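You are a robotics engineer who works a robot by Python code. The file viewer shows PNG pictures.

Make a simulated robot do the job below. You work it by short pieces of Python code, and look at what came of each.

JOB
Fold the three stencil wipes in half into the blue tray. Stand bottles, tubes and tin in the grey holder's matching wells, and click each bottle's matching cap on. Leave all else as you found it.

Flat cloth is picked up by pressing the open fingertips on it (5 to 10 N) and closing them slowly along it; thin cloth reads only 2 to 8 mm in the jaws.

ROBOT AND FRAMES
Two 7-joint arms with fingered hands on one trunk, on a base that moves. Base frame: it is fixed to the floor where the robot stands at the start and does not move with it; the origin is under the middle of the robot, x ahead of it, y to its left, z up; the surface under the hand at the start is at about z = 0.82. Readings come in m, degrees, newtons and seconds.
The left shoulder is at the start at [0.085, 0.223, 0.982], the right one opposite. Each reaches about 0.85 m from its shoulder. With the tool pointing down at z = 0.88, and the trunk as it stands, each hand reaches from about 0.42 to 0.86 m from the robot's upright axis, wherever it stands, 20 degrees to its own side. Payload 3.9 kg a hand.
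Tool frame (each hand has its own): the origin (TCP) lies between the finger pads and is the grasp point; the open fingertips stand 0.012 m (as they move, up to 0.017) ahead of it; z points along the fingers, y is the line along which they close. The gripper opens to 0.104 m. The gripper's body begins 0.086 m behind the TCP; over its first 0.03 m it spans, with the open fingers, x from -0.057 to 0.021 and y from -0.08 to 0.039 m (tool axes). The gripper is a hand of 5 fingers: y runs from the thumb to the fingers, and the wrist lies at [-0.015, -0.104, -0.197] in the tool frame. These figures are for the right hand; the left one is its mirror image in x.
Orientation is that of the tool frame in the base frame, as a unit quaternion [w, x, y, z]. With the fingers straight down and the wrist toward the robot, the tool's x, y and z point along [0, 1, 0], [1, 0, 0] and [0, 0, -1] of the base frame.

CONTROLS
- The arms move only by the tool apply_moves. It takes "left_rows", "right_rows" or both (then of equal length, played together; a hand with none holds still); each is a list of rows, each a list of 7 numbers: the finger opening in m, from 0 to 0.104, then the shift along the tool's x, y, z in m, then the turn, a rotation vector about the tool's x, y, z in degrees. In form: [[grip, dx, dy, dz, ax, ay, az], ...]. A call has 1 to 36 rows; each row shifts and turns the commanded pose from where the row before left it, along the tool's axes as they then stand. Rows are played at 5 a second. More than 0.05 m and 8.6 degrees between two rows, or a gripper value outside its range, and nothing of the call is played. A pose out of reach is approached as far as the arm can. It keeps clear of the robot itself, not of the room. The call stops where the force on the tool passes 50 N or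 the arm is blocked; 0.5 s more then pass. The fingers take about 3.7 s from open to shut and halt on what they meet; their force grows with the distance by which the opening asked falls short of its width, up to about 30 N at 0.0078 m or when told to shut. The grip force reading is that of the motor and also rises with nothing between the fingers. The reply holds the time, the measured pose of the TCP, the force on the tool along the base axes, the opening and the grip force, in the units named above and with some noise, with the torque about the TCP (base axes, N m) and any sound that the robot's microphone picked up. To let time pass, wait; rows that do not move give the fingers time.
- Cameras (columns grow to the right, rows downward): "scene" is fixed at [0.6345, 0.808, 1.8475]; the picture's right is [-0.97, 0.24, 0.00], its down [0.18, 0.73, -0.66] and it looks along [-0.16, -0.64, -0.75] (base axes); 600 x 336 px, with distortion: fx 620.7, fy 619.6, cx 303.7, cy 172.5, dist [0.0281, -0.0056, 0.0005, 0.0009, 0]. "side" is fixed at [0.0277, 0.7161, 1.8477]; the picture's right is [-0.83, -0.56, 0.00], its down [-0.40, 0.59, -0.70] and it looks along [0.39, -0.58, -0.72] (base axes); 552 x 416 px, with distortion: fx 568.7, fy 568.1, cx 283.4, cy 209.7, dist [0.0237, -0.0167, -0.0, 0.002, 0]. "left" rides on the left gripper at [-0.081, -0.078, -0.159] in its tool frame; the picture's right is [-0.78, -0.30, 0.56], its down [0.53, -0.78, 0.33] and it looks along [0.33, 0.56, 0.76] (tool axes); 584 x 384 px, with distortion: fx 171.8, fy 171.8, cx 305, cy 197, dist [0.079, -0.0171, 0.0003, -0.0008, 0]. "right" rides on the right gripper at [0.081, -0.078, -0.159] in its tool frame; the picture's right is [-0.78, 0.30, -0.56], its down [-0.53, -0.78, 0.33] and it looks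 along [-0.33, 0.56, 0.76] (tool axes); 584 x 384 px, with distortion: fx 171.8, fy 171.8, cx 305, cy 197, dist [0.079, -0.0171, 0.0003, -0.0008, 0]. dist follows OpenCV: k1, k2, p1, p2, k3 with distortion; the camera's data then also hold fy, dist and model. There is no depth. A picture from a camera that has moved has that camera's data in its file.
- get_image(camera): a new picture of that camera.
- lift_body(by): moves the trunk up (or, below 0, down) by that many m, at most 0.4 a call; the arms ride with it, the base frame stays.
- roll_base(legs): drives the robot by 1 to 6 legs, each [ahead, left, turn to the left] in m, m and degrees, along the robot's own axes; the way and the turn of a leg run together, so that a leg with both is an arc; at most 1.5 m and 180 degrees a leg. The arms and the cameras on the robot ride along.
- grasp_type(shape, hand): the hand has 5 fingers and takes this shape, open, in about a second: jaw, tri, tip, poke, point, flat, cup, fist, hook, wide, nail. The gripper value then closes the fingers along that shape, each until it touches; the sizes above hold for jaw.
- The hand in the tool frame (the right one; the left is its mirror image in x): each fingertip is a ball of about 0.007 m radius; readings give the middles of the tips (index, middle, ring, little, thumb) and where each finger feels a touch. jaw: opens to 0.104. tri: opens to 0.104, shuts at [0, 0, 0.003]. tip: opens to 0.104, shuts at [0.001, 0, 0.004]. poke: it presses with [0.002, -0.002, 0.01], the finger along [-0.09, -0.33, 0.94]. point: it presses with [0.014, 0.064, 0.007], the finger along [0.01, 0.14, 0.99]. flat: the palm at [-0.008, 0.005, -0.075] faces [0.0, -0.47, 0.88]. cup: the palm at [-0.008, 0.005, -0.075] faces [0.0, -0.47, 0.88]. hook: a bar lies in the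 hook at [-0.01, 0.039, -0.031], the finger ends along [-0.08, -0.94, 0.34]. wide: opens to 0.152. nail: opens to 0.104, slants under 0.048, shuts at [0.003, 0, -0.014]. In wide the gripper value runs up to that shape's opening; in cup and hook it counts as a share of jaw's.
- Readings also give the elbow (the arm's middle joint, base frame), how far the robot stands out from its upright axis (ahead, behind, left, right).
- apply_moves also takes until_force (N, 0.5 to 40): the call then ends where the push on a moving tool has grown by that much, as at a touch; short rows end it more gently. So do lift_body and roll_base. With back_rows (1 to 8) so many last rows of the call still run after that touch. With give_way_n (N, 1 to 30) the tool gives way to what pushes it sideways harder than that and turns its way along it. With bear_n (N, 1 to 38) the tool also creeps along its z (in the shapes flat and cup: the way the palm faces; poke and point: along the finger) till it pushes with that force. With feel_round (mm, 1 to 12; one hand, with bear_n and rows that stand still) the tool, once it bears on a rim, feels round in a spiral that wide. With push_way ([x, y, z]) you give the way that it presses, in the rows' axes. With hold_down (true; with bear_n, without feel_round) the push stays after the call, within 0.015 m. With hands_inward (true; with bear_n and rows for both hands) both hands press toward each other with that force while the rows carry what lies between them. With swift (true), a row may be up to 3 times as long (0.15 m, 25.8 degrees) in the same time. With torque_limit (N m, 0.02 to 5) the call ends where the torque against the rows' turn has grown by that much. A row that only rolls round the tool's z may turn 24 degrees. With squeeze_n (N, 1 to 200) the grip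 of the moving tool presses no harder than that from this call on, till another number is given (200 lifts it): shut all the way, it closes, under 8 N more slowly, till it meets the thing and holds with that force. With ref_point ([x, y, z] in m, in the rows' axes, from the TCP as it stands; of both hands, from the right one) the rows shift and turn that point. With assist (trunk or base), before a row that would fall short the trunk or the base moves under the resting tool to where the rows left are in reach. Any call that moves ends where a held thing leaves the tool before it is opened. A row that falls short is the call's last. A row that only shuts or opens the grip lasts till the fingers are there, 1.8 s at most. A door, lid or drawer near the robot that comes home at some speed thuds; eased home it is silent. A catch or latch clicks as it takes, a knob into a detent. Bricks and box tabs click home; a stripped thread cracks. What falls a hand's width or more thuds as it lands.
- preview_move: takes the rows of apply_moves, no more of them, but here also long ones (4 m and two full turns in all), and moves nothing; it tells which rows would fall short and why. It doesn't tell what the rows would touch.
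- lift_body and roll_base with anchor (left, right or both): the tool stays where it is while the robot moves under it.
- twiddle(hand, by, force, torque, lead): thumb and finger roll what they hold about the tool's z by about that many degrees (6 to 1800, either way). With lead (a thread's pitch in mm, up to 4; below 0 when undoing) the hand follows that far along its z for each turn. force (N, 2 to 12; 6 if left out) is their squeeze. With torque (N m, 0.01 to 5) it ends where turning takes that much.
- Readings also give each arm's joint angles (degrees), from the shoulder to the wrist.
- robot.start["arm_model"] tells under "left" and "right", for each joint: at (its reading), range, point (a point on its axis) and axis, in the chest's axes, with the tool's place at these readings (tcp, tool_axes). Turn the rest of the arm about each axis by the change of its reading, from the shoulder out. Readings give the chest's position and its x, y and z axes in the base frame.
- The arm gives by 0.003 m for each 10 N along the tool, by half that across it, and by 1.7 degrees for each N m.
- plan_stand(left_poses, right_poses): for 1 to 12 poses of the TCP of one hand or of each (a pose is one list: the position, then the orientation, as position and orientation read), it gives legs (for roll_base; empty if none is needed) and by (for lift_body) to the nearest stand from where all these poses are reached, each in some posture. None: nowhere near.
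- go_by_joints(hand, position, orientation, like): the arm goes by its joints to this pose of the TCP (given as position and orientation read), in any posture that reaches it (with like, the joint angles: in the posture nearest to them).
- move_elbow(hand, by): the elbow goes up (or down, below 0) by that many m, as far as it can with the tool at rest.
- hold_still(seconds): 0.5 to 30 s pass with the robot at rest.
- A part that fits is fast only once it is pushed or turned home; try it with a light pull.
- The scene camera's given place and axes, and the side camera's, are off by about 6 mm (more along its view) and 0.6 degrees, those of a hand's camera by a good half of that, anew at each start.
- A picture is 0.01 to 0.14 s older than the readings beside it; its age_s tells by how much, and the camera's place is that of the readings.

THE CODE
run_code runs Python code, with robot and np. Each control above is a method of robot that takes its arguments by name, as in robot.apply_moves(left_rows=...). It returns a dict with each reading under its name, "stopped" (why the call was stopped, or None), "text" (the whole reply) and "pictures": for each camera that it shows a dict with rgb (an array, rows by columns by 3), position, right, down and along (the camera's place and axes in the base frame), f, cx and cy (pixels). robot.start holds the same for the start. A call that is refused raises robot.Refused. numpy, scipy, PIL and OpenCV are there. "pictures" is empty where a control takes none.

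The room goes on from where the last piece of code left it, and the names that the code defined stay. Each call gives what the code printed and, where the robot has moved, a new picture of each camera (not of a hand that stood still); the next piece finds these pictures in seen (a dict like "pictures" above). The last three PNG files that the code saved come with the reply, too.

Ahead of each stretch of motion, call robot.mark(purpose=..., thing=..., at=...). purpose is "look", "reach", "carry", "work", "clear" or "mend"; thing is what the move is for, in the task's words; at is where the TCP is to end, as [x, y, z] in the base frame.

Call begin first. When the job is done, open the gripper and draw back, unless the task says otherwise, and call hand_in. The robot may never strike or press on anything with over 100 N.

Request:
begin()

```text
The code runs in /workdir/runs/start0.
time_s: 0.0
left_position: [0.4792, 0.2832, 1.0479]
left_orientation: [0.0, 0.706, 0.708, -0.001]
left_wrist_force: [0.0, 0.0, 0.0]
left_moment: [0.0, 0.0, 0.0]
left_gripper_width: 0.1036
left_gripper_force: 0.0
left_shape: jaw
left_fingertips: [[-0.0055, 0.0583, 0.0029], [0.0115, 0.0593, 0.0037], [0.0279, 0.0596, 0.0008], [0.0427, 0.0568, -0.0191], [0.0003, -0.0593, 0.002]]
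left_joint angles: [140.6, 62.2, -80.8, 109.2, 91.7, -97.6, 47.3]
left_elbow: [0.222, 0.504, 1.083]
right_position: [0.4127, -0.1432, 1.05]
right_orientation: [0.001, 0.706, 0.708, -0.001]
right_wrist_force: [0.0, 0.0, 0.0]
right_moment: [0.0, 0.0, 0.0]
right_gripper_width: 0.1036
right_gripper_force: 0.1
right_shape: jaw
right_fingertips: [[0.0058, 0.0578, 0.0027], [-0.0113, 0.0595, 0.0039], [-0.0284, 0.0591, 0.0], [-0.0427, 0.0563, -0.0196], [0.0003, -0.0587, 0.0016]]
right_joint angles: [151.5, 45.6, -85.1, 119.7, 101.2, -96.7, 74.9]
right_elbow: [0.252, -0.443, 1.159]
trunk travel left (down, up): [-0.117, 0.275]
robot x, y, heading: [0.001, 0.0027, 0.3]
stands out: [0.56, 0.44, 0.58, 0.51]
chest position: [0.0484, 0.0006, 0.992]
chest axes: [[0.964, -0.0001, -0.2658], [0.0, 1.0, -0.0006], [0.2658, 0.0005, 0.964]]
at 0 s; pictures: scene, right, left, side
```

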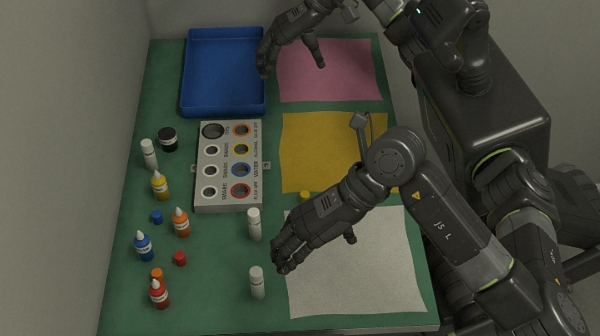

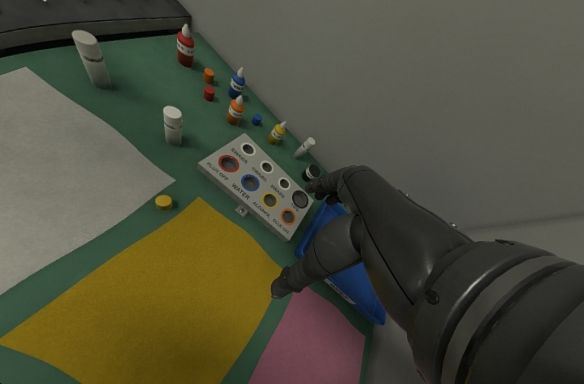

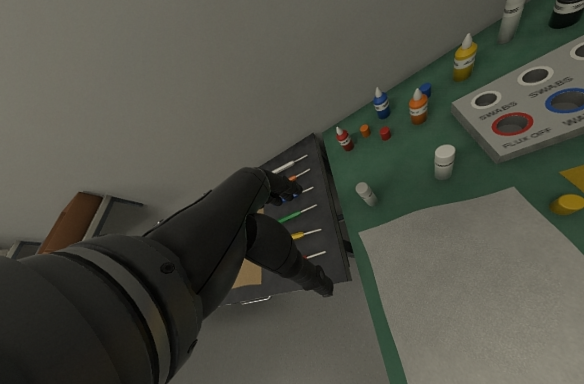

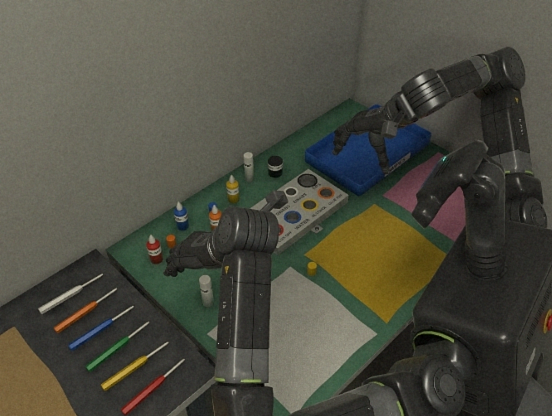

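```python
import numpy as np, cv2
from PIL import Image
print(robot.start.keys())
for k,v in robot.start['pictures'].items():
    print(k, {a:(b if a!='rgb' else b.shape) for a,b in v.items()})
print(robot.start['arm_model'])
def up(img, box, s, name):
    x0,y0,x1,y1=box
    c=img[y0:y1,x0:x1]
    c=cv2.resize(c,None,fx=s,fy=s,interpolation=cv2.INTER_CUBIC)
    Image.fromarray(c).save(name)
P=robot.start['pictures']
up(P['scene']['rgb'],(90,10,450,336),4,'a.png')
up(P['right']['rgb'],(50,10,400,340),4,'b.png')
up(P['left']['rgb'],(320,0,584,250),5,'c.png')
```

```text
dict_keys(['stopped', 'text', 'time_s', 'left_position', 'left_orientation', 'left_wrist_force', 'left_moment', 'left_gripper_width', 'left_gripper_force', 'left_shape', 'left_fingertips', 'left_joint angles', 'left_elbow', 'right_position', 'right_orientation', 'right_wrist_force', 'right_moment', 'right_gripper_width', 'right_gripper_force', 'right_shape', 'right_fingertips', 'right_joint angles', 'right_elbow', 'trunk travel left (down, up)', 'robot x, y, heading', 'stands out', 'chest position', 'chest axes', 'pictures', 'arm_model'])
scene {'position': array([0.6345, 0.808 , 1.8475]), 'right': array([-0.9704,  0.2416,  0.    ]), 'down': array([ 0.1809,  0.7265, -0.6629]), 'along': array([-0.1602, -0.6433, -0.7487]), 'f': 620.7, 'cx': 303.7, 'cy': 172.5, 'fy': 619.6, 'dist': array([ 0.0281, -0.0056,  0.0005,  0.0009,  0.    ]), 'model': 'radial', 'age_s': 0.046, 'rgb': (336, 600, 3)}
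right {'position': array([ 0.3331, -0.062 ,  1.2094]), 'right': array([ 0.2975, -0.7749,  0.5576]), 'down': array([-0.7766, -0.5362, -0.3309]), 'along': array([ 0.5553, -0.3345, -0.7613]), 'f': 171.8, 'cx': 305.0, 'cy': 197.0, 'fy': 171.8, 'dist': array([ 0.079 , -0.0171,  0.0003, -0.0008,  0.    ]), 'model': 'radial', 'age_s': 0.054, 'rgb': (384, 584, 3)}
left {'position': array([0.4012, 0.2015, 1.2068]), 'right': array([-0.2953, -0.7781, -0.5543]), 'down': array([-0.7796,  0.5317, -0.331 ]), 'along': array([ 0.5524,  0.3344, -0.7636]), 'f': 171.8, 'cx': 305.0, 'cy': 197.0, 'fy': 171.8, 'dist': array([ 0.079 , -0.0171,  0.0003, -0.0008,  0.    ]), 'model': 'radial', 'age_s': 0.032, 'rgb': (384, 584, 3)}
side {'position': array([0.0277, 0.7161, 1.8477]), 'right': array([-0.8294, -0.5587,  0.    ]), 'down': array([-0.3997,  0.5933, -0.6987]), 'along': array([ 0.3904, -0.5795, -0.7154]), 'f': 568.7, 'cx': 283.4, 'cy': 209.7, 'fy': 568.1, 'dist': array([ 0.0237, -0.0167, -0.    ,  0.002 ,  0.    ]), 'model': 'radial', 'age_s': 0.044, 'rgb': (416, 552, 3)}
{'left': {'at': [140.57, 62.18, -80.76, 109.24, 91.74, -97.57, 47.34], 'range': [[-66.0, 170.0], [-23.0, 147.0], [-147.0, 147.0], [2.0, 144.0], [-164.0, 164.0], [-115.0, 115.0], [-172.0, 172.0]], 'point': [[0.0381, 0.153, 0.0004], [0.0381, 0.2225, 0.0004], [0.0671, 0.3094, 0.0359], [0.1435, 0.503, 0.1343], [0.1817, 0.4463, 0.2057], [0.245, 0.2969, 0.332], [0.2886, 0.2969, 0.2985]], 'axis': [[0.0001, -1.0, -0.0005], [-0.7735, -0.0005, 0.6338], [-0.2957, -0.8843, -0.3615], [0.8535, -0.0745, -0.5158], [-0.3077, 0.7267, -0.6142], [-0.4463, -0.6803, -0.5813], [-0.7924, -0.0013, 0.61]], 'slides': [False, False, False, False, False, False, False], 'tcp': [0.3981, 0.282, 0.1697], 'tool_axes': [[-0.0032, 1.0, -0.002], [0.964, 0.0036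, 0.2658], [0.2658, -0.0011, -0.964]]}, 'right': {'at': [151.5, 45.63, -85.11, 119.69, 101.19, -96.66, 74.87], 'range': [[-66.0, 170.0], [-23.0, 147.0], [-147.0, 147.0], [2.0, 144.0], [-164.0, 164.0], [-115.0, 115.0], [-172.0, 172.0]], 'point': [[0.0381, -0.1541, 0.0002], [0.0381, -0.2236, 0.0002], [0.0708, -0.2939, 0.0606], [0.1524, -0.4439, 0.2149], [0.167, -0.3566, 0.2588], [0.1802, -0.1594, 0.3155], [0.2239, -0.1594, 0.282]], 'axis': [[0.0001, -1.0, -0.0005], [0.8797, 0.0004, -0.4756], [0.3327, -0.7151, 0.6148], [-0.9054, -0.0599, 0.4202], [0.0643, 0.9592, 0.2753], [0.5874, -0.2594, 0.7666], [0.7939, 0.0004, -0.6081]], 'slides': [False, False, False, False, False, False, False], 'tcp': [0.3337, -0.1444, 0.1534], 'tool_axes': [[-0.0014, 1.0, -0.0011], [0.9634, 0.0016, 0.2681], [0.2681, -0.0007, -0.9634]]}}
at 0 s; pictures: a.png, b.png, c.png
```

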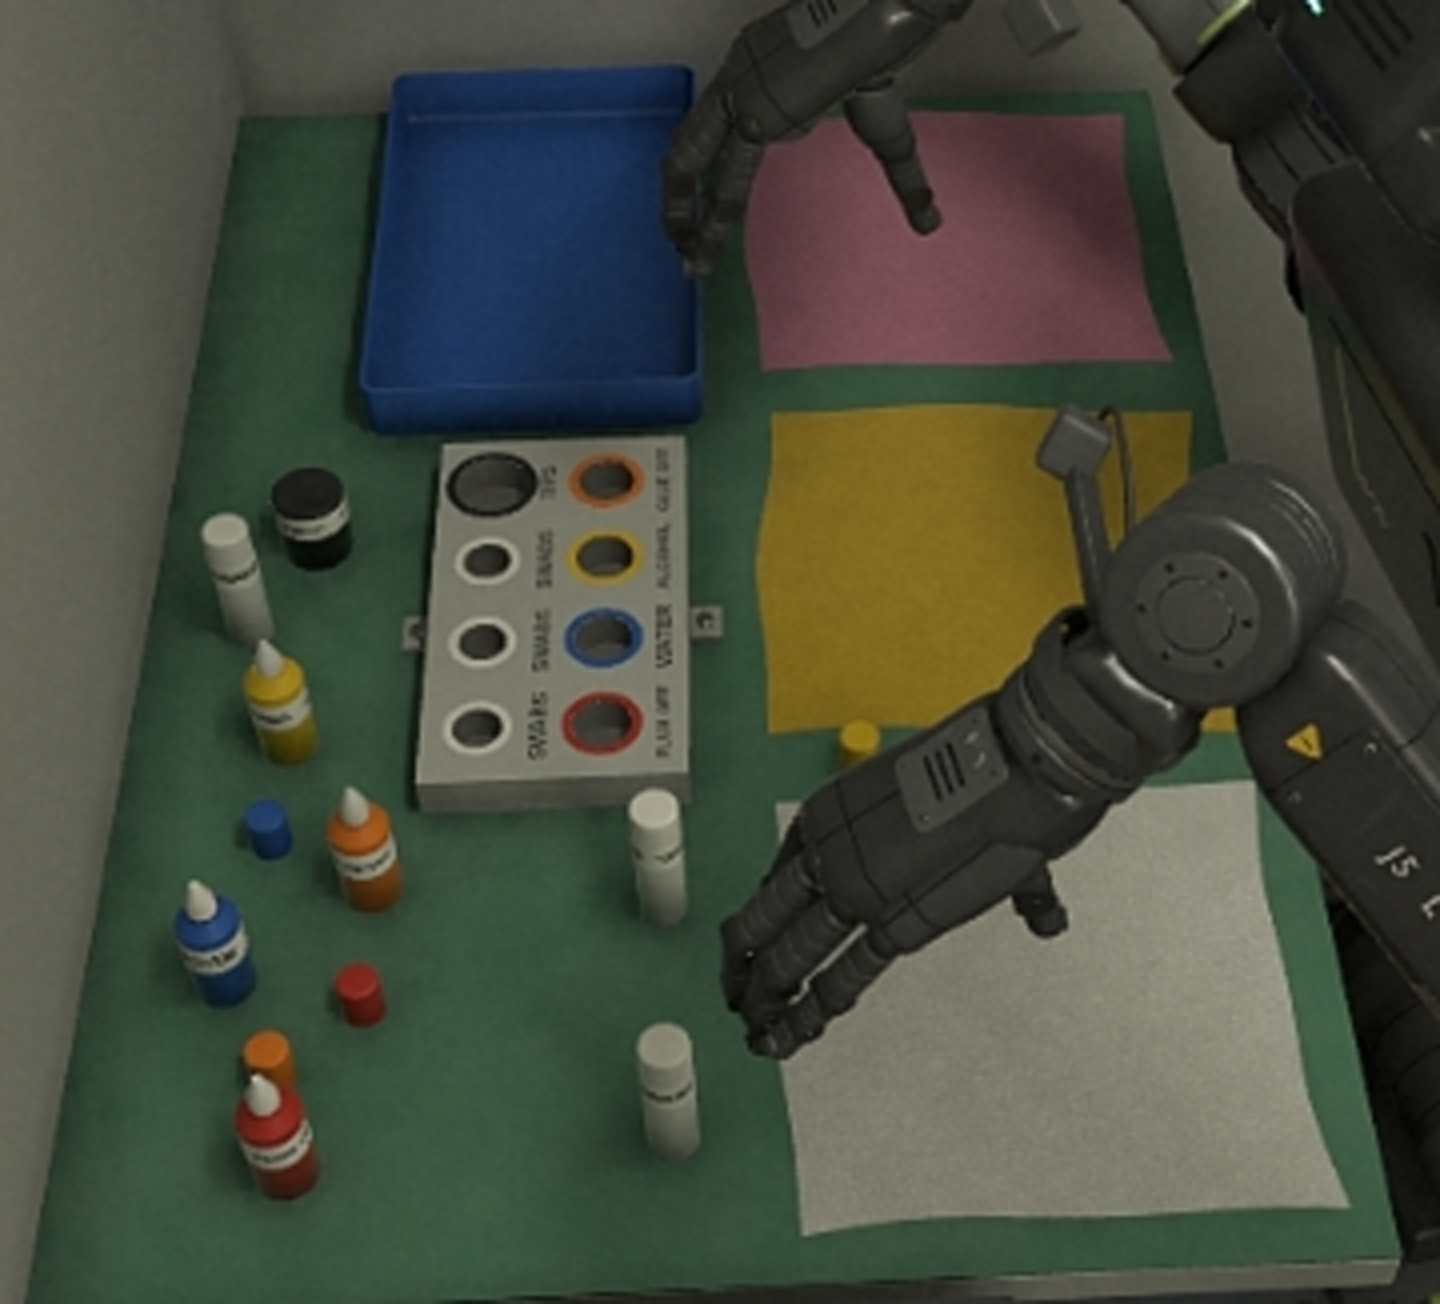

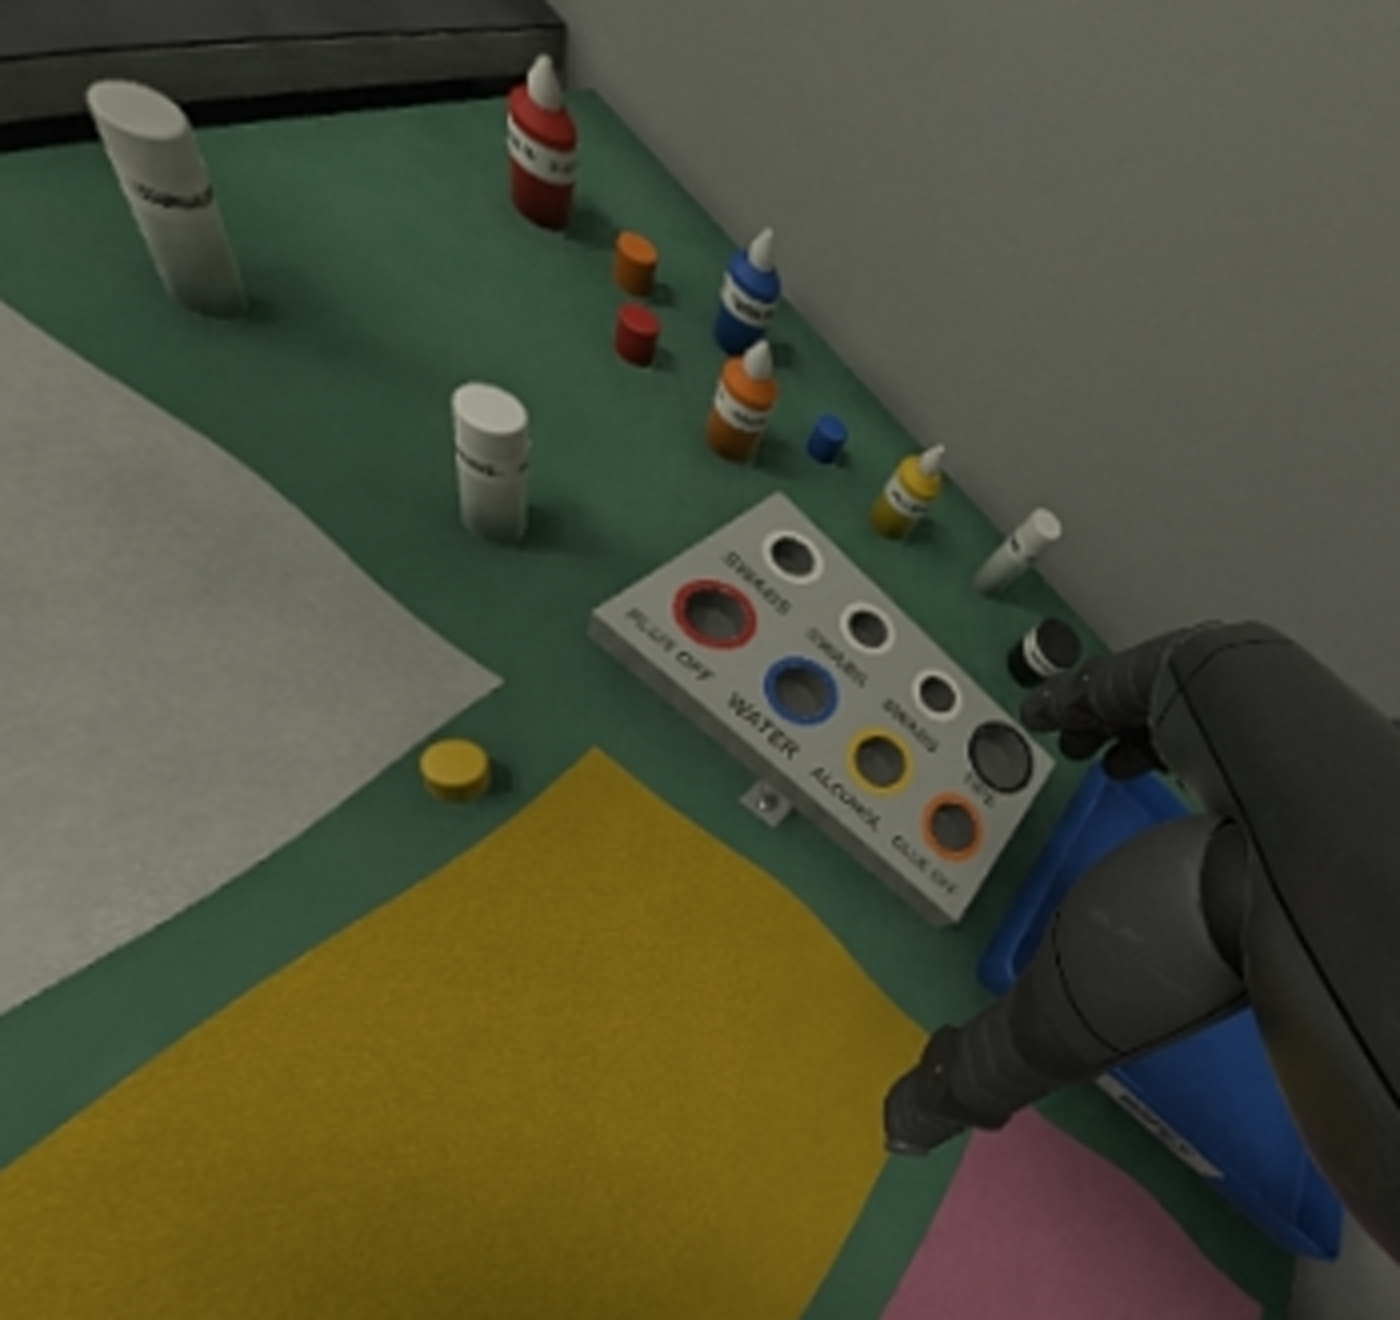

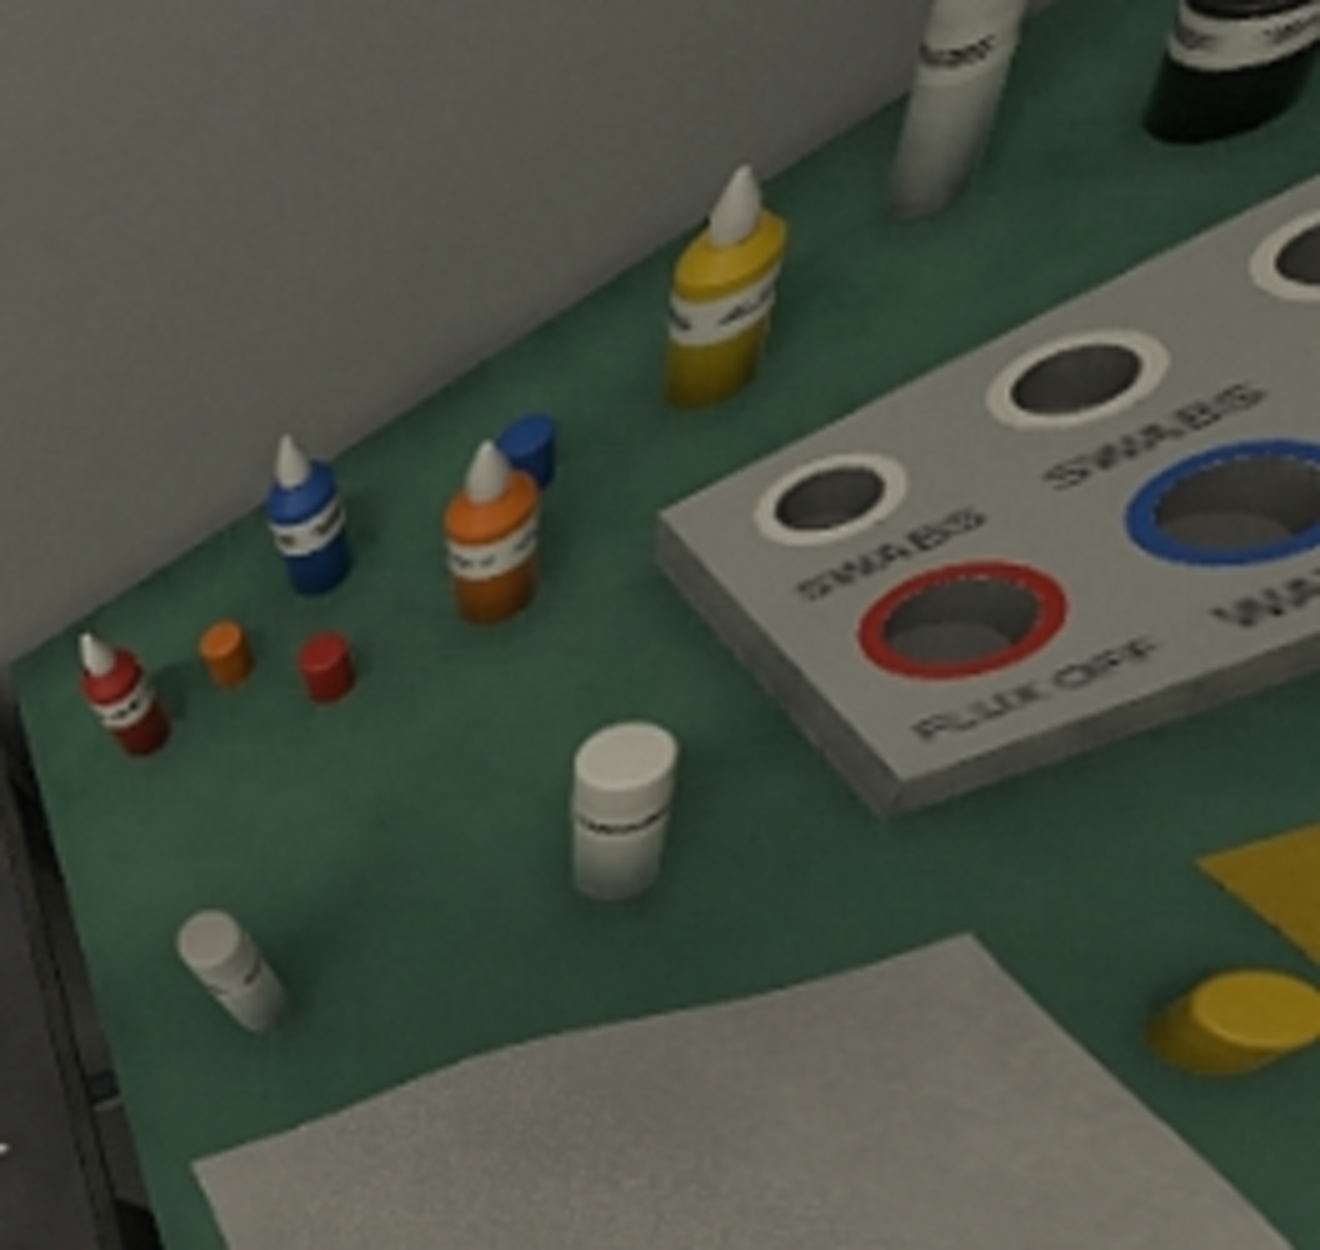

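```python
import time
r=robot.get_image(camera='scene')
print(r.keys(), r['text'][:300])
def snap(cam,n=6):
    ims=[];c=None
    for i in range(n):
        r=robot.get_image(camera=cam)
        c=r['pictures'][cam]
        ims.append(c['rgb'].astype(np.float32))
    c=dict(c); c['rgb']=np.clip(np.mean(ims,0),0,255).astype(np.uint8); c['f32']=np.mean(ims,0)
    return c
t=time.time()
S0={k:snap(k,8) for k in ['scene','side','left','right']}
print(time.time()-t)
def show(c,box,s,name,gain=1.5,grid=10,pts=None):
    img=c['f32'] if 'f32' in c else c['rgb'].astype(np.float32)
    x0,y0,x1,y1=box
    x0=max(0,x0);y0=max(0,y0)
    im=np.clip(img[y0:y1,x0:x1]*gain,0,255).astype(np.uint8)
    im=cv2.resize(im,None,fx=s,fy=s,interpolation=cv2.INTER_CUBIC)
    if grid:
        for x in range((x0//grid+1)*grid,x1,grid):
            X=int((x-x0+0.5)*s); cv2.line(im,(X,0),(X,8),(255,255,0),1)
            if x%(2*grid)==0: cv2.putText(im,str(x),(X-12,22),0,0.45,(255,255,0),1)
        for y in range((y0//grid+1)*grid,y1,grid):
            Y=int((y-y0+0.5)*s); cv2.line(im,(0,Y),(8,Y),(255,255,0),1)
            if y%(2*grid)==0: cv2.putText(im,str(y),(10,Y+4),0,0.45,(255,255,0),1)
    if pts is not None:
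        for p in np.asarray(pts).reshape(-1,2):
            if np.all(np.isfinite(p)) and abs(p).max()<3000:
                cv2.circle(im,(int((p[0]-x0+0.5)*s),int((p[1]-y0+0.5)*s)),1,(255,0,255),-1)
    Image.fromarray(im).save(name)
show(S0['side'],(90,90,470,416),4,'a.png')
show(S0['scene'],(120,110,320,320),6,'b.png')
show(S0['scene'],(160,10,440,336),4,'c.png')
```

```text
dict_keys(['stopped', 'text', 'taken', 'pictures']) taken
9.178780555725098
at 0 s; pictures: a.png, b.png, c.png
```

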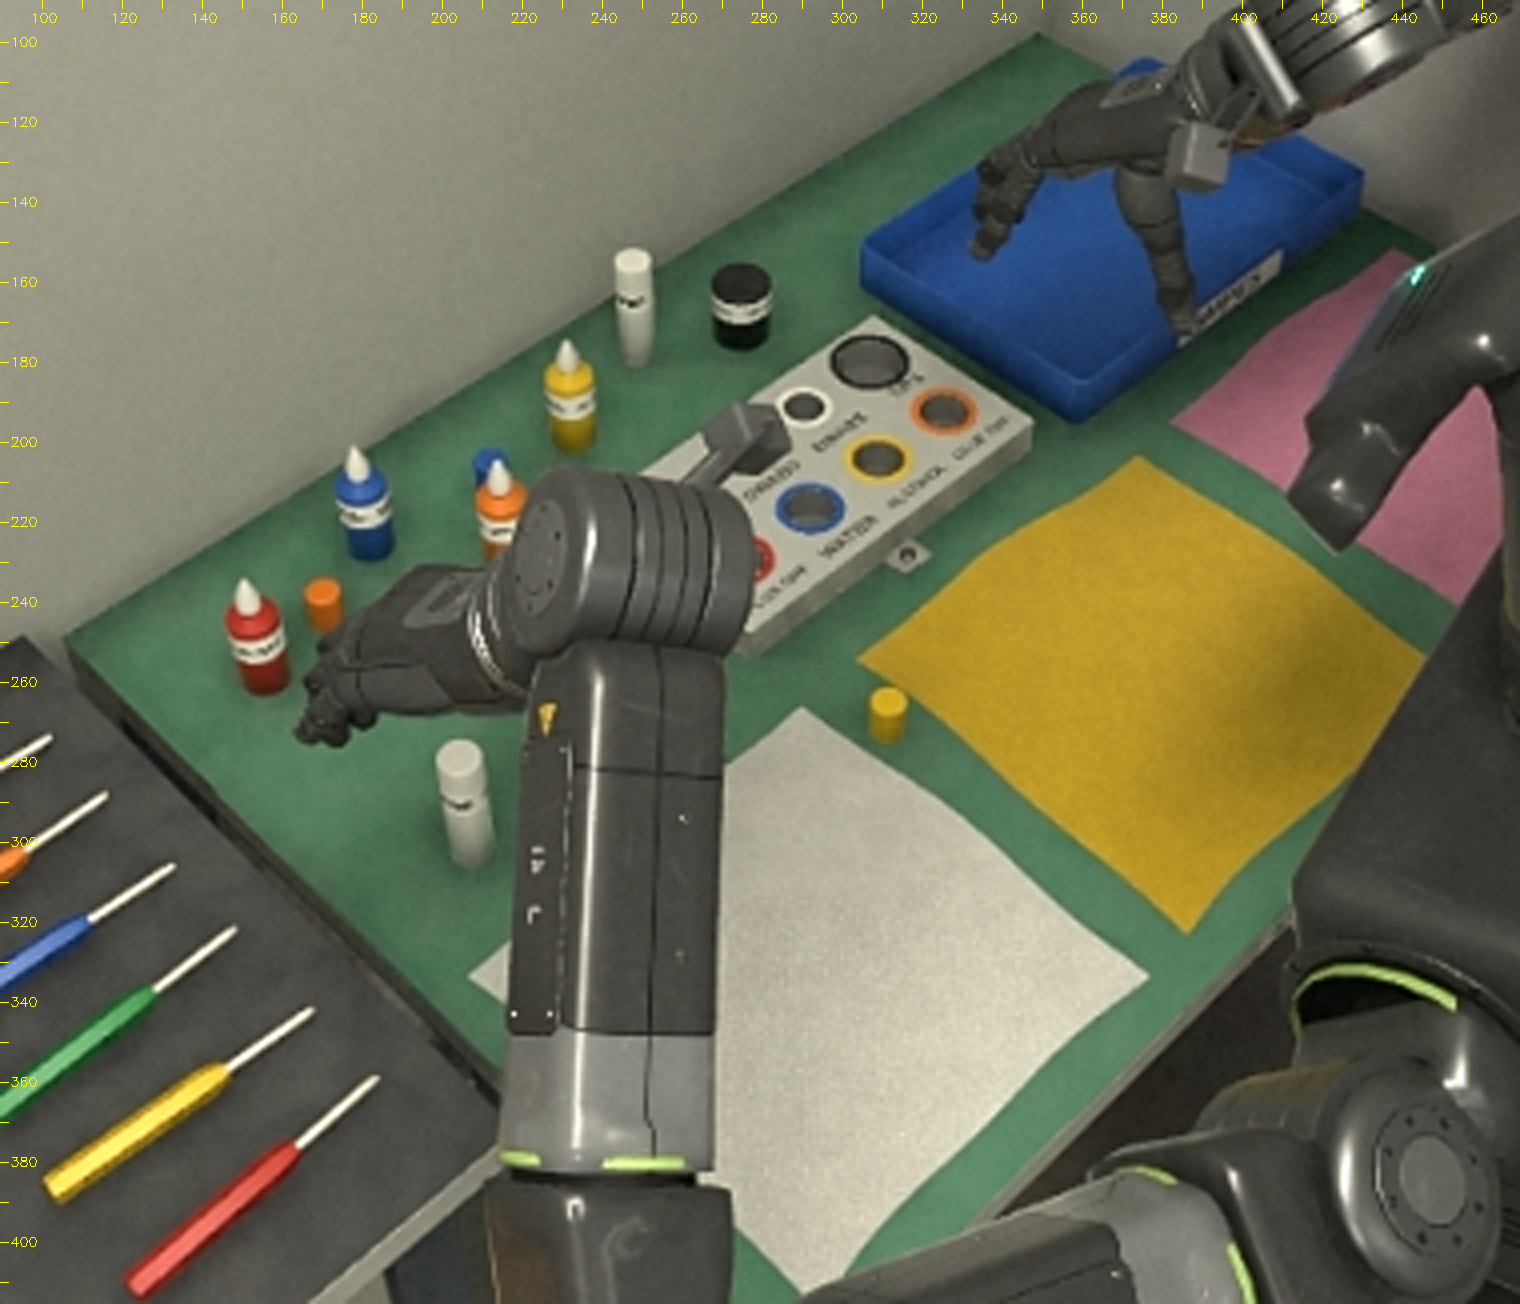

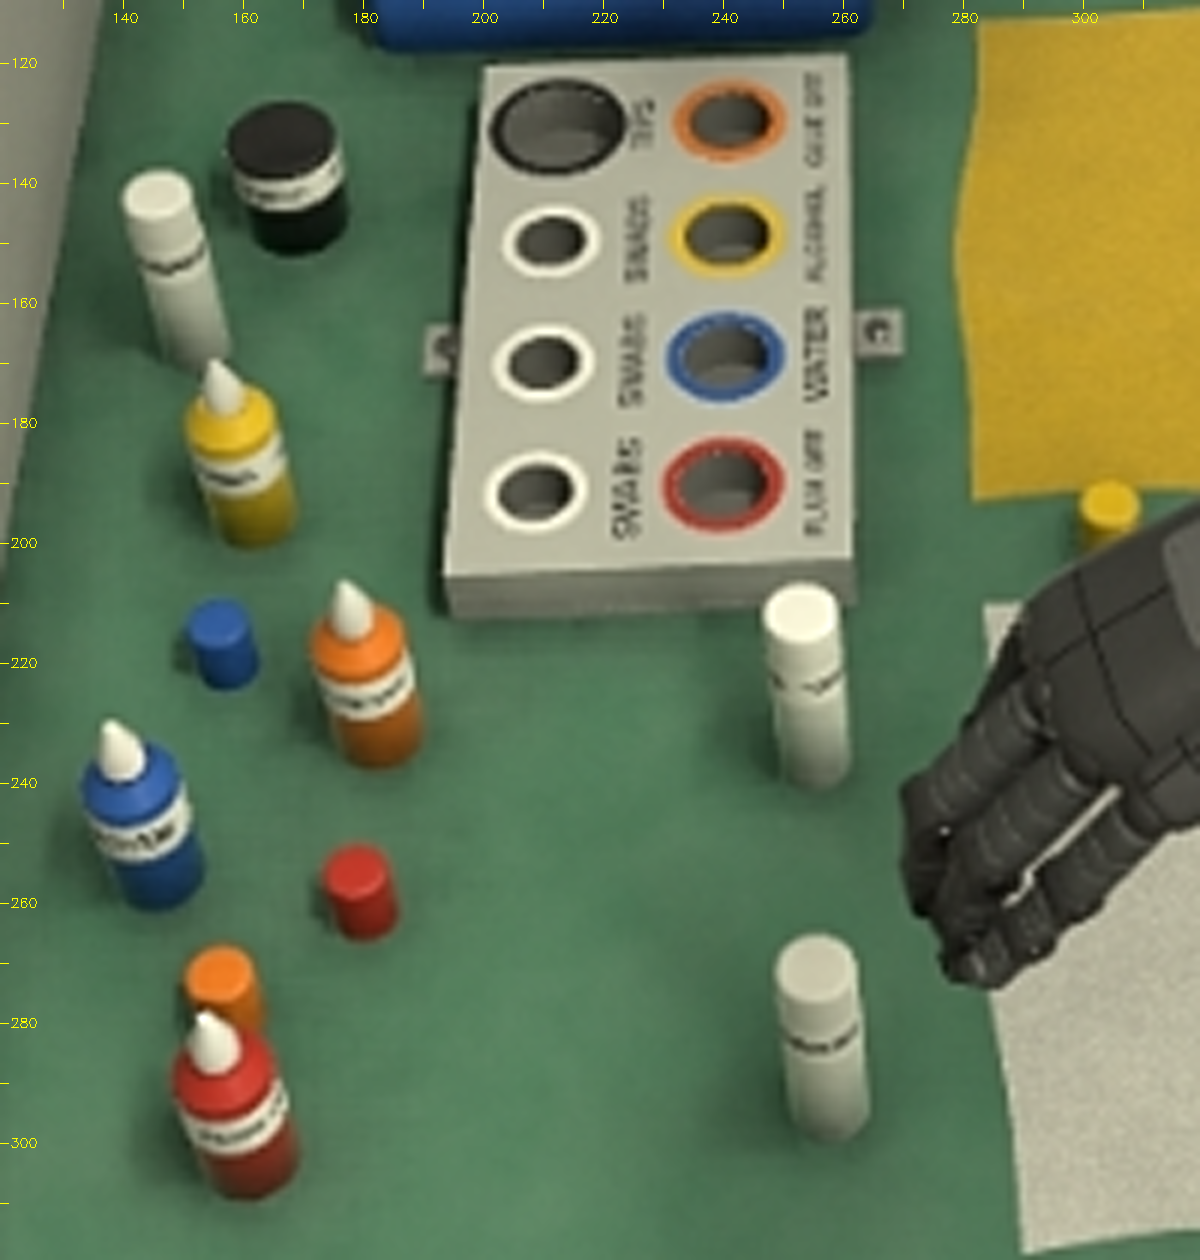

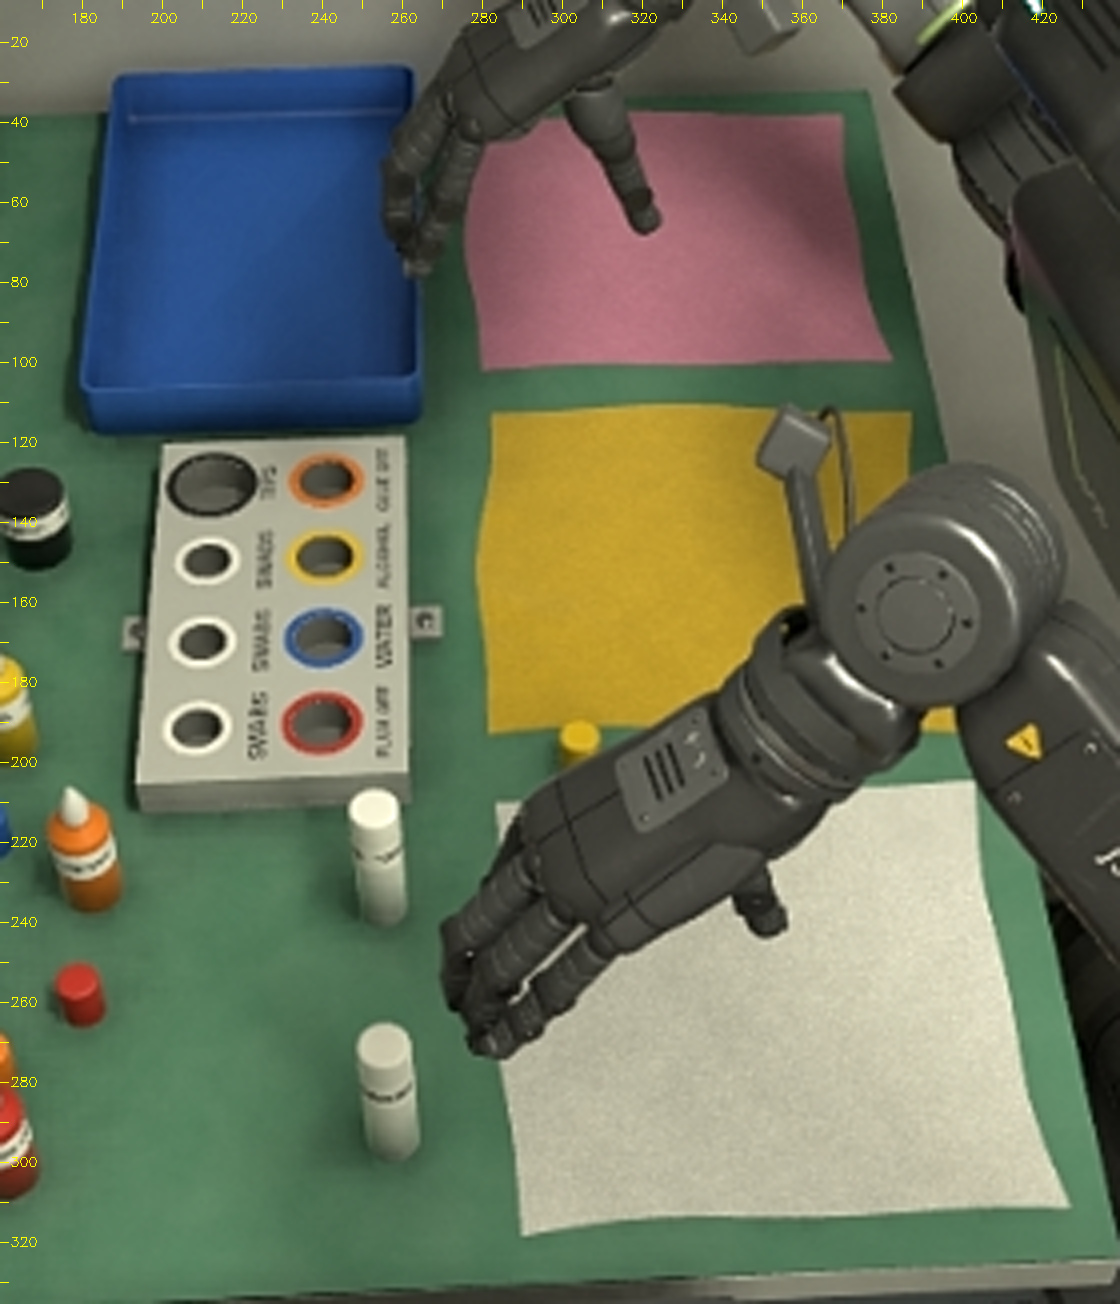

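```python
show(S0['right'],(150,15,340,250),6,'a.png',gain=2)
show(S0['left'],(325,0,584,250),5,'b.png',gain=2)
show(S0['right'],(0,0,400,384),3,'c.png',gain=2)
```

```text
at 0 s; pictures: a.png, b.png, c.png
```

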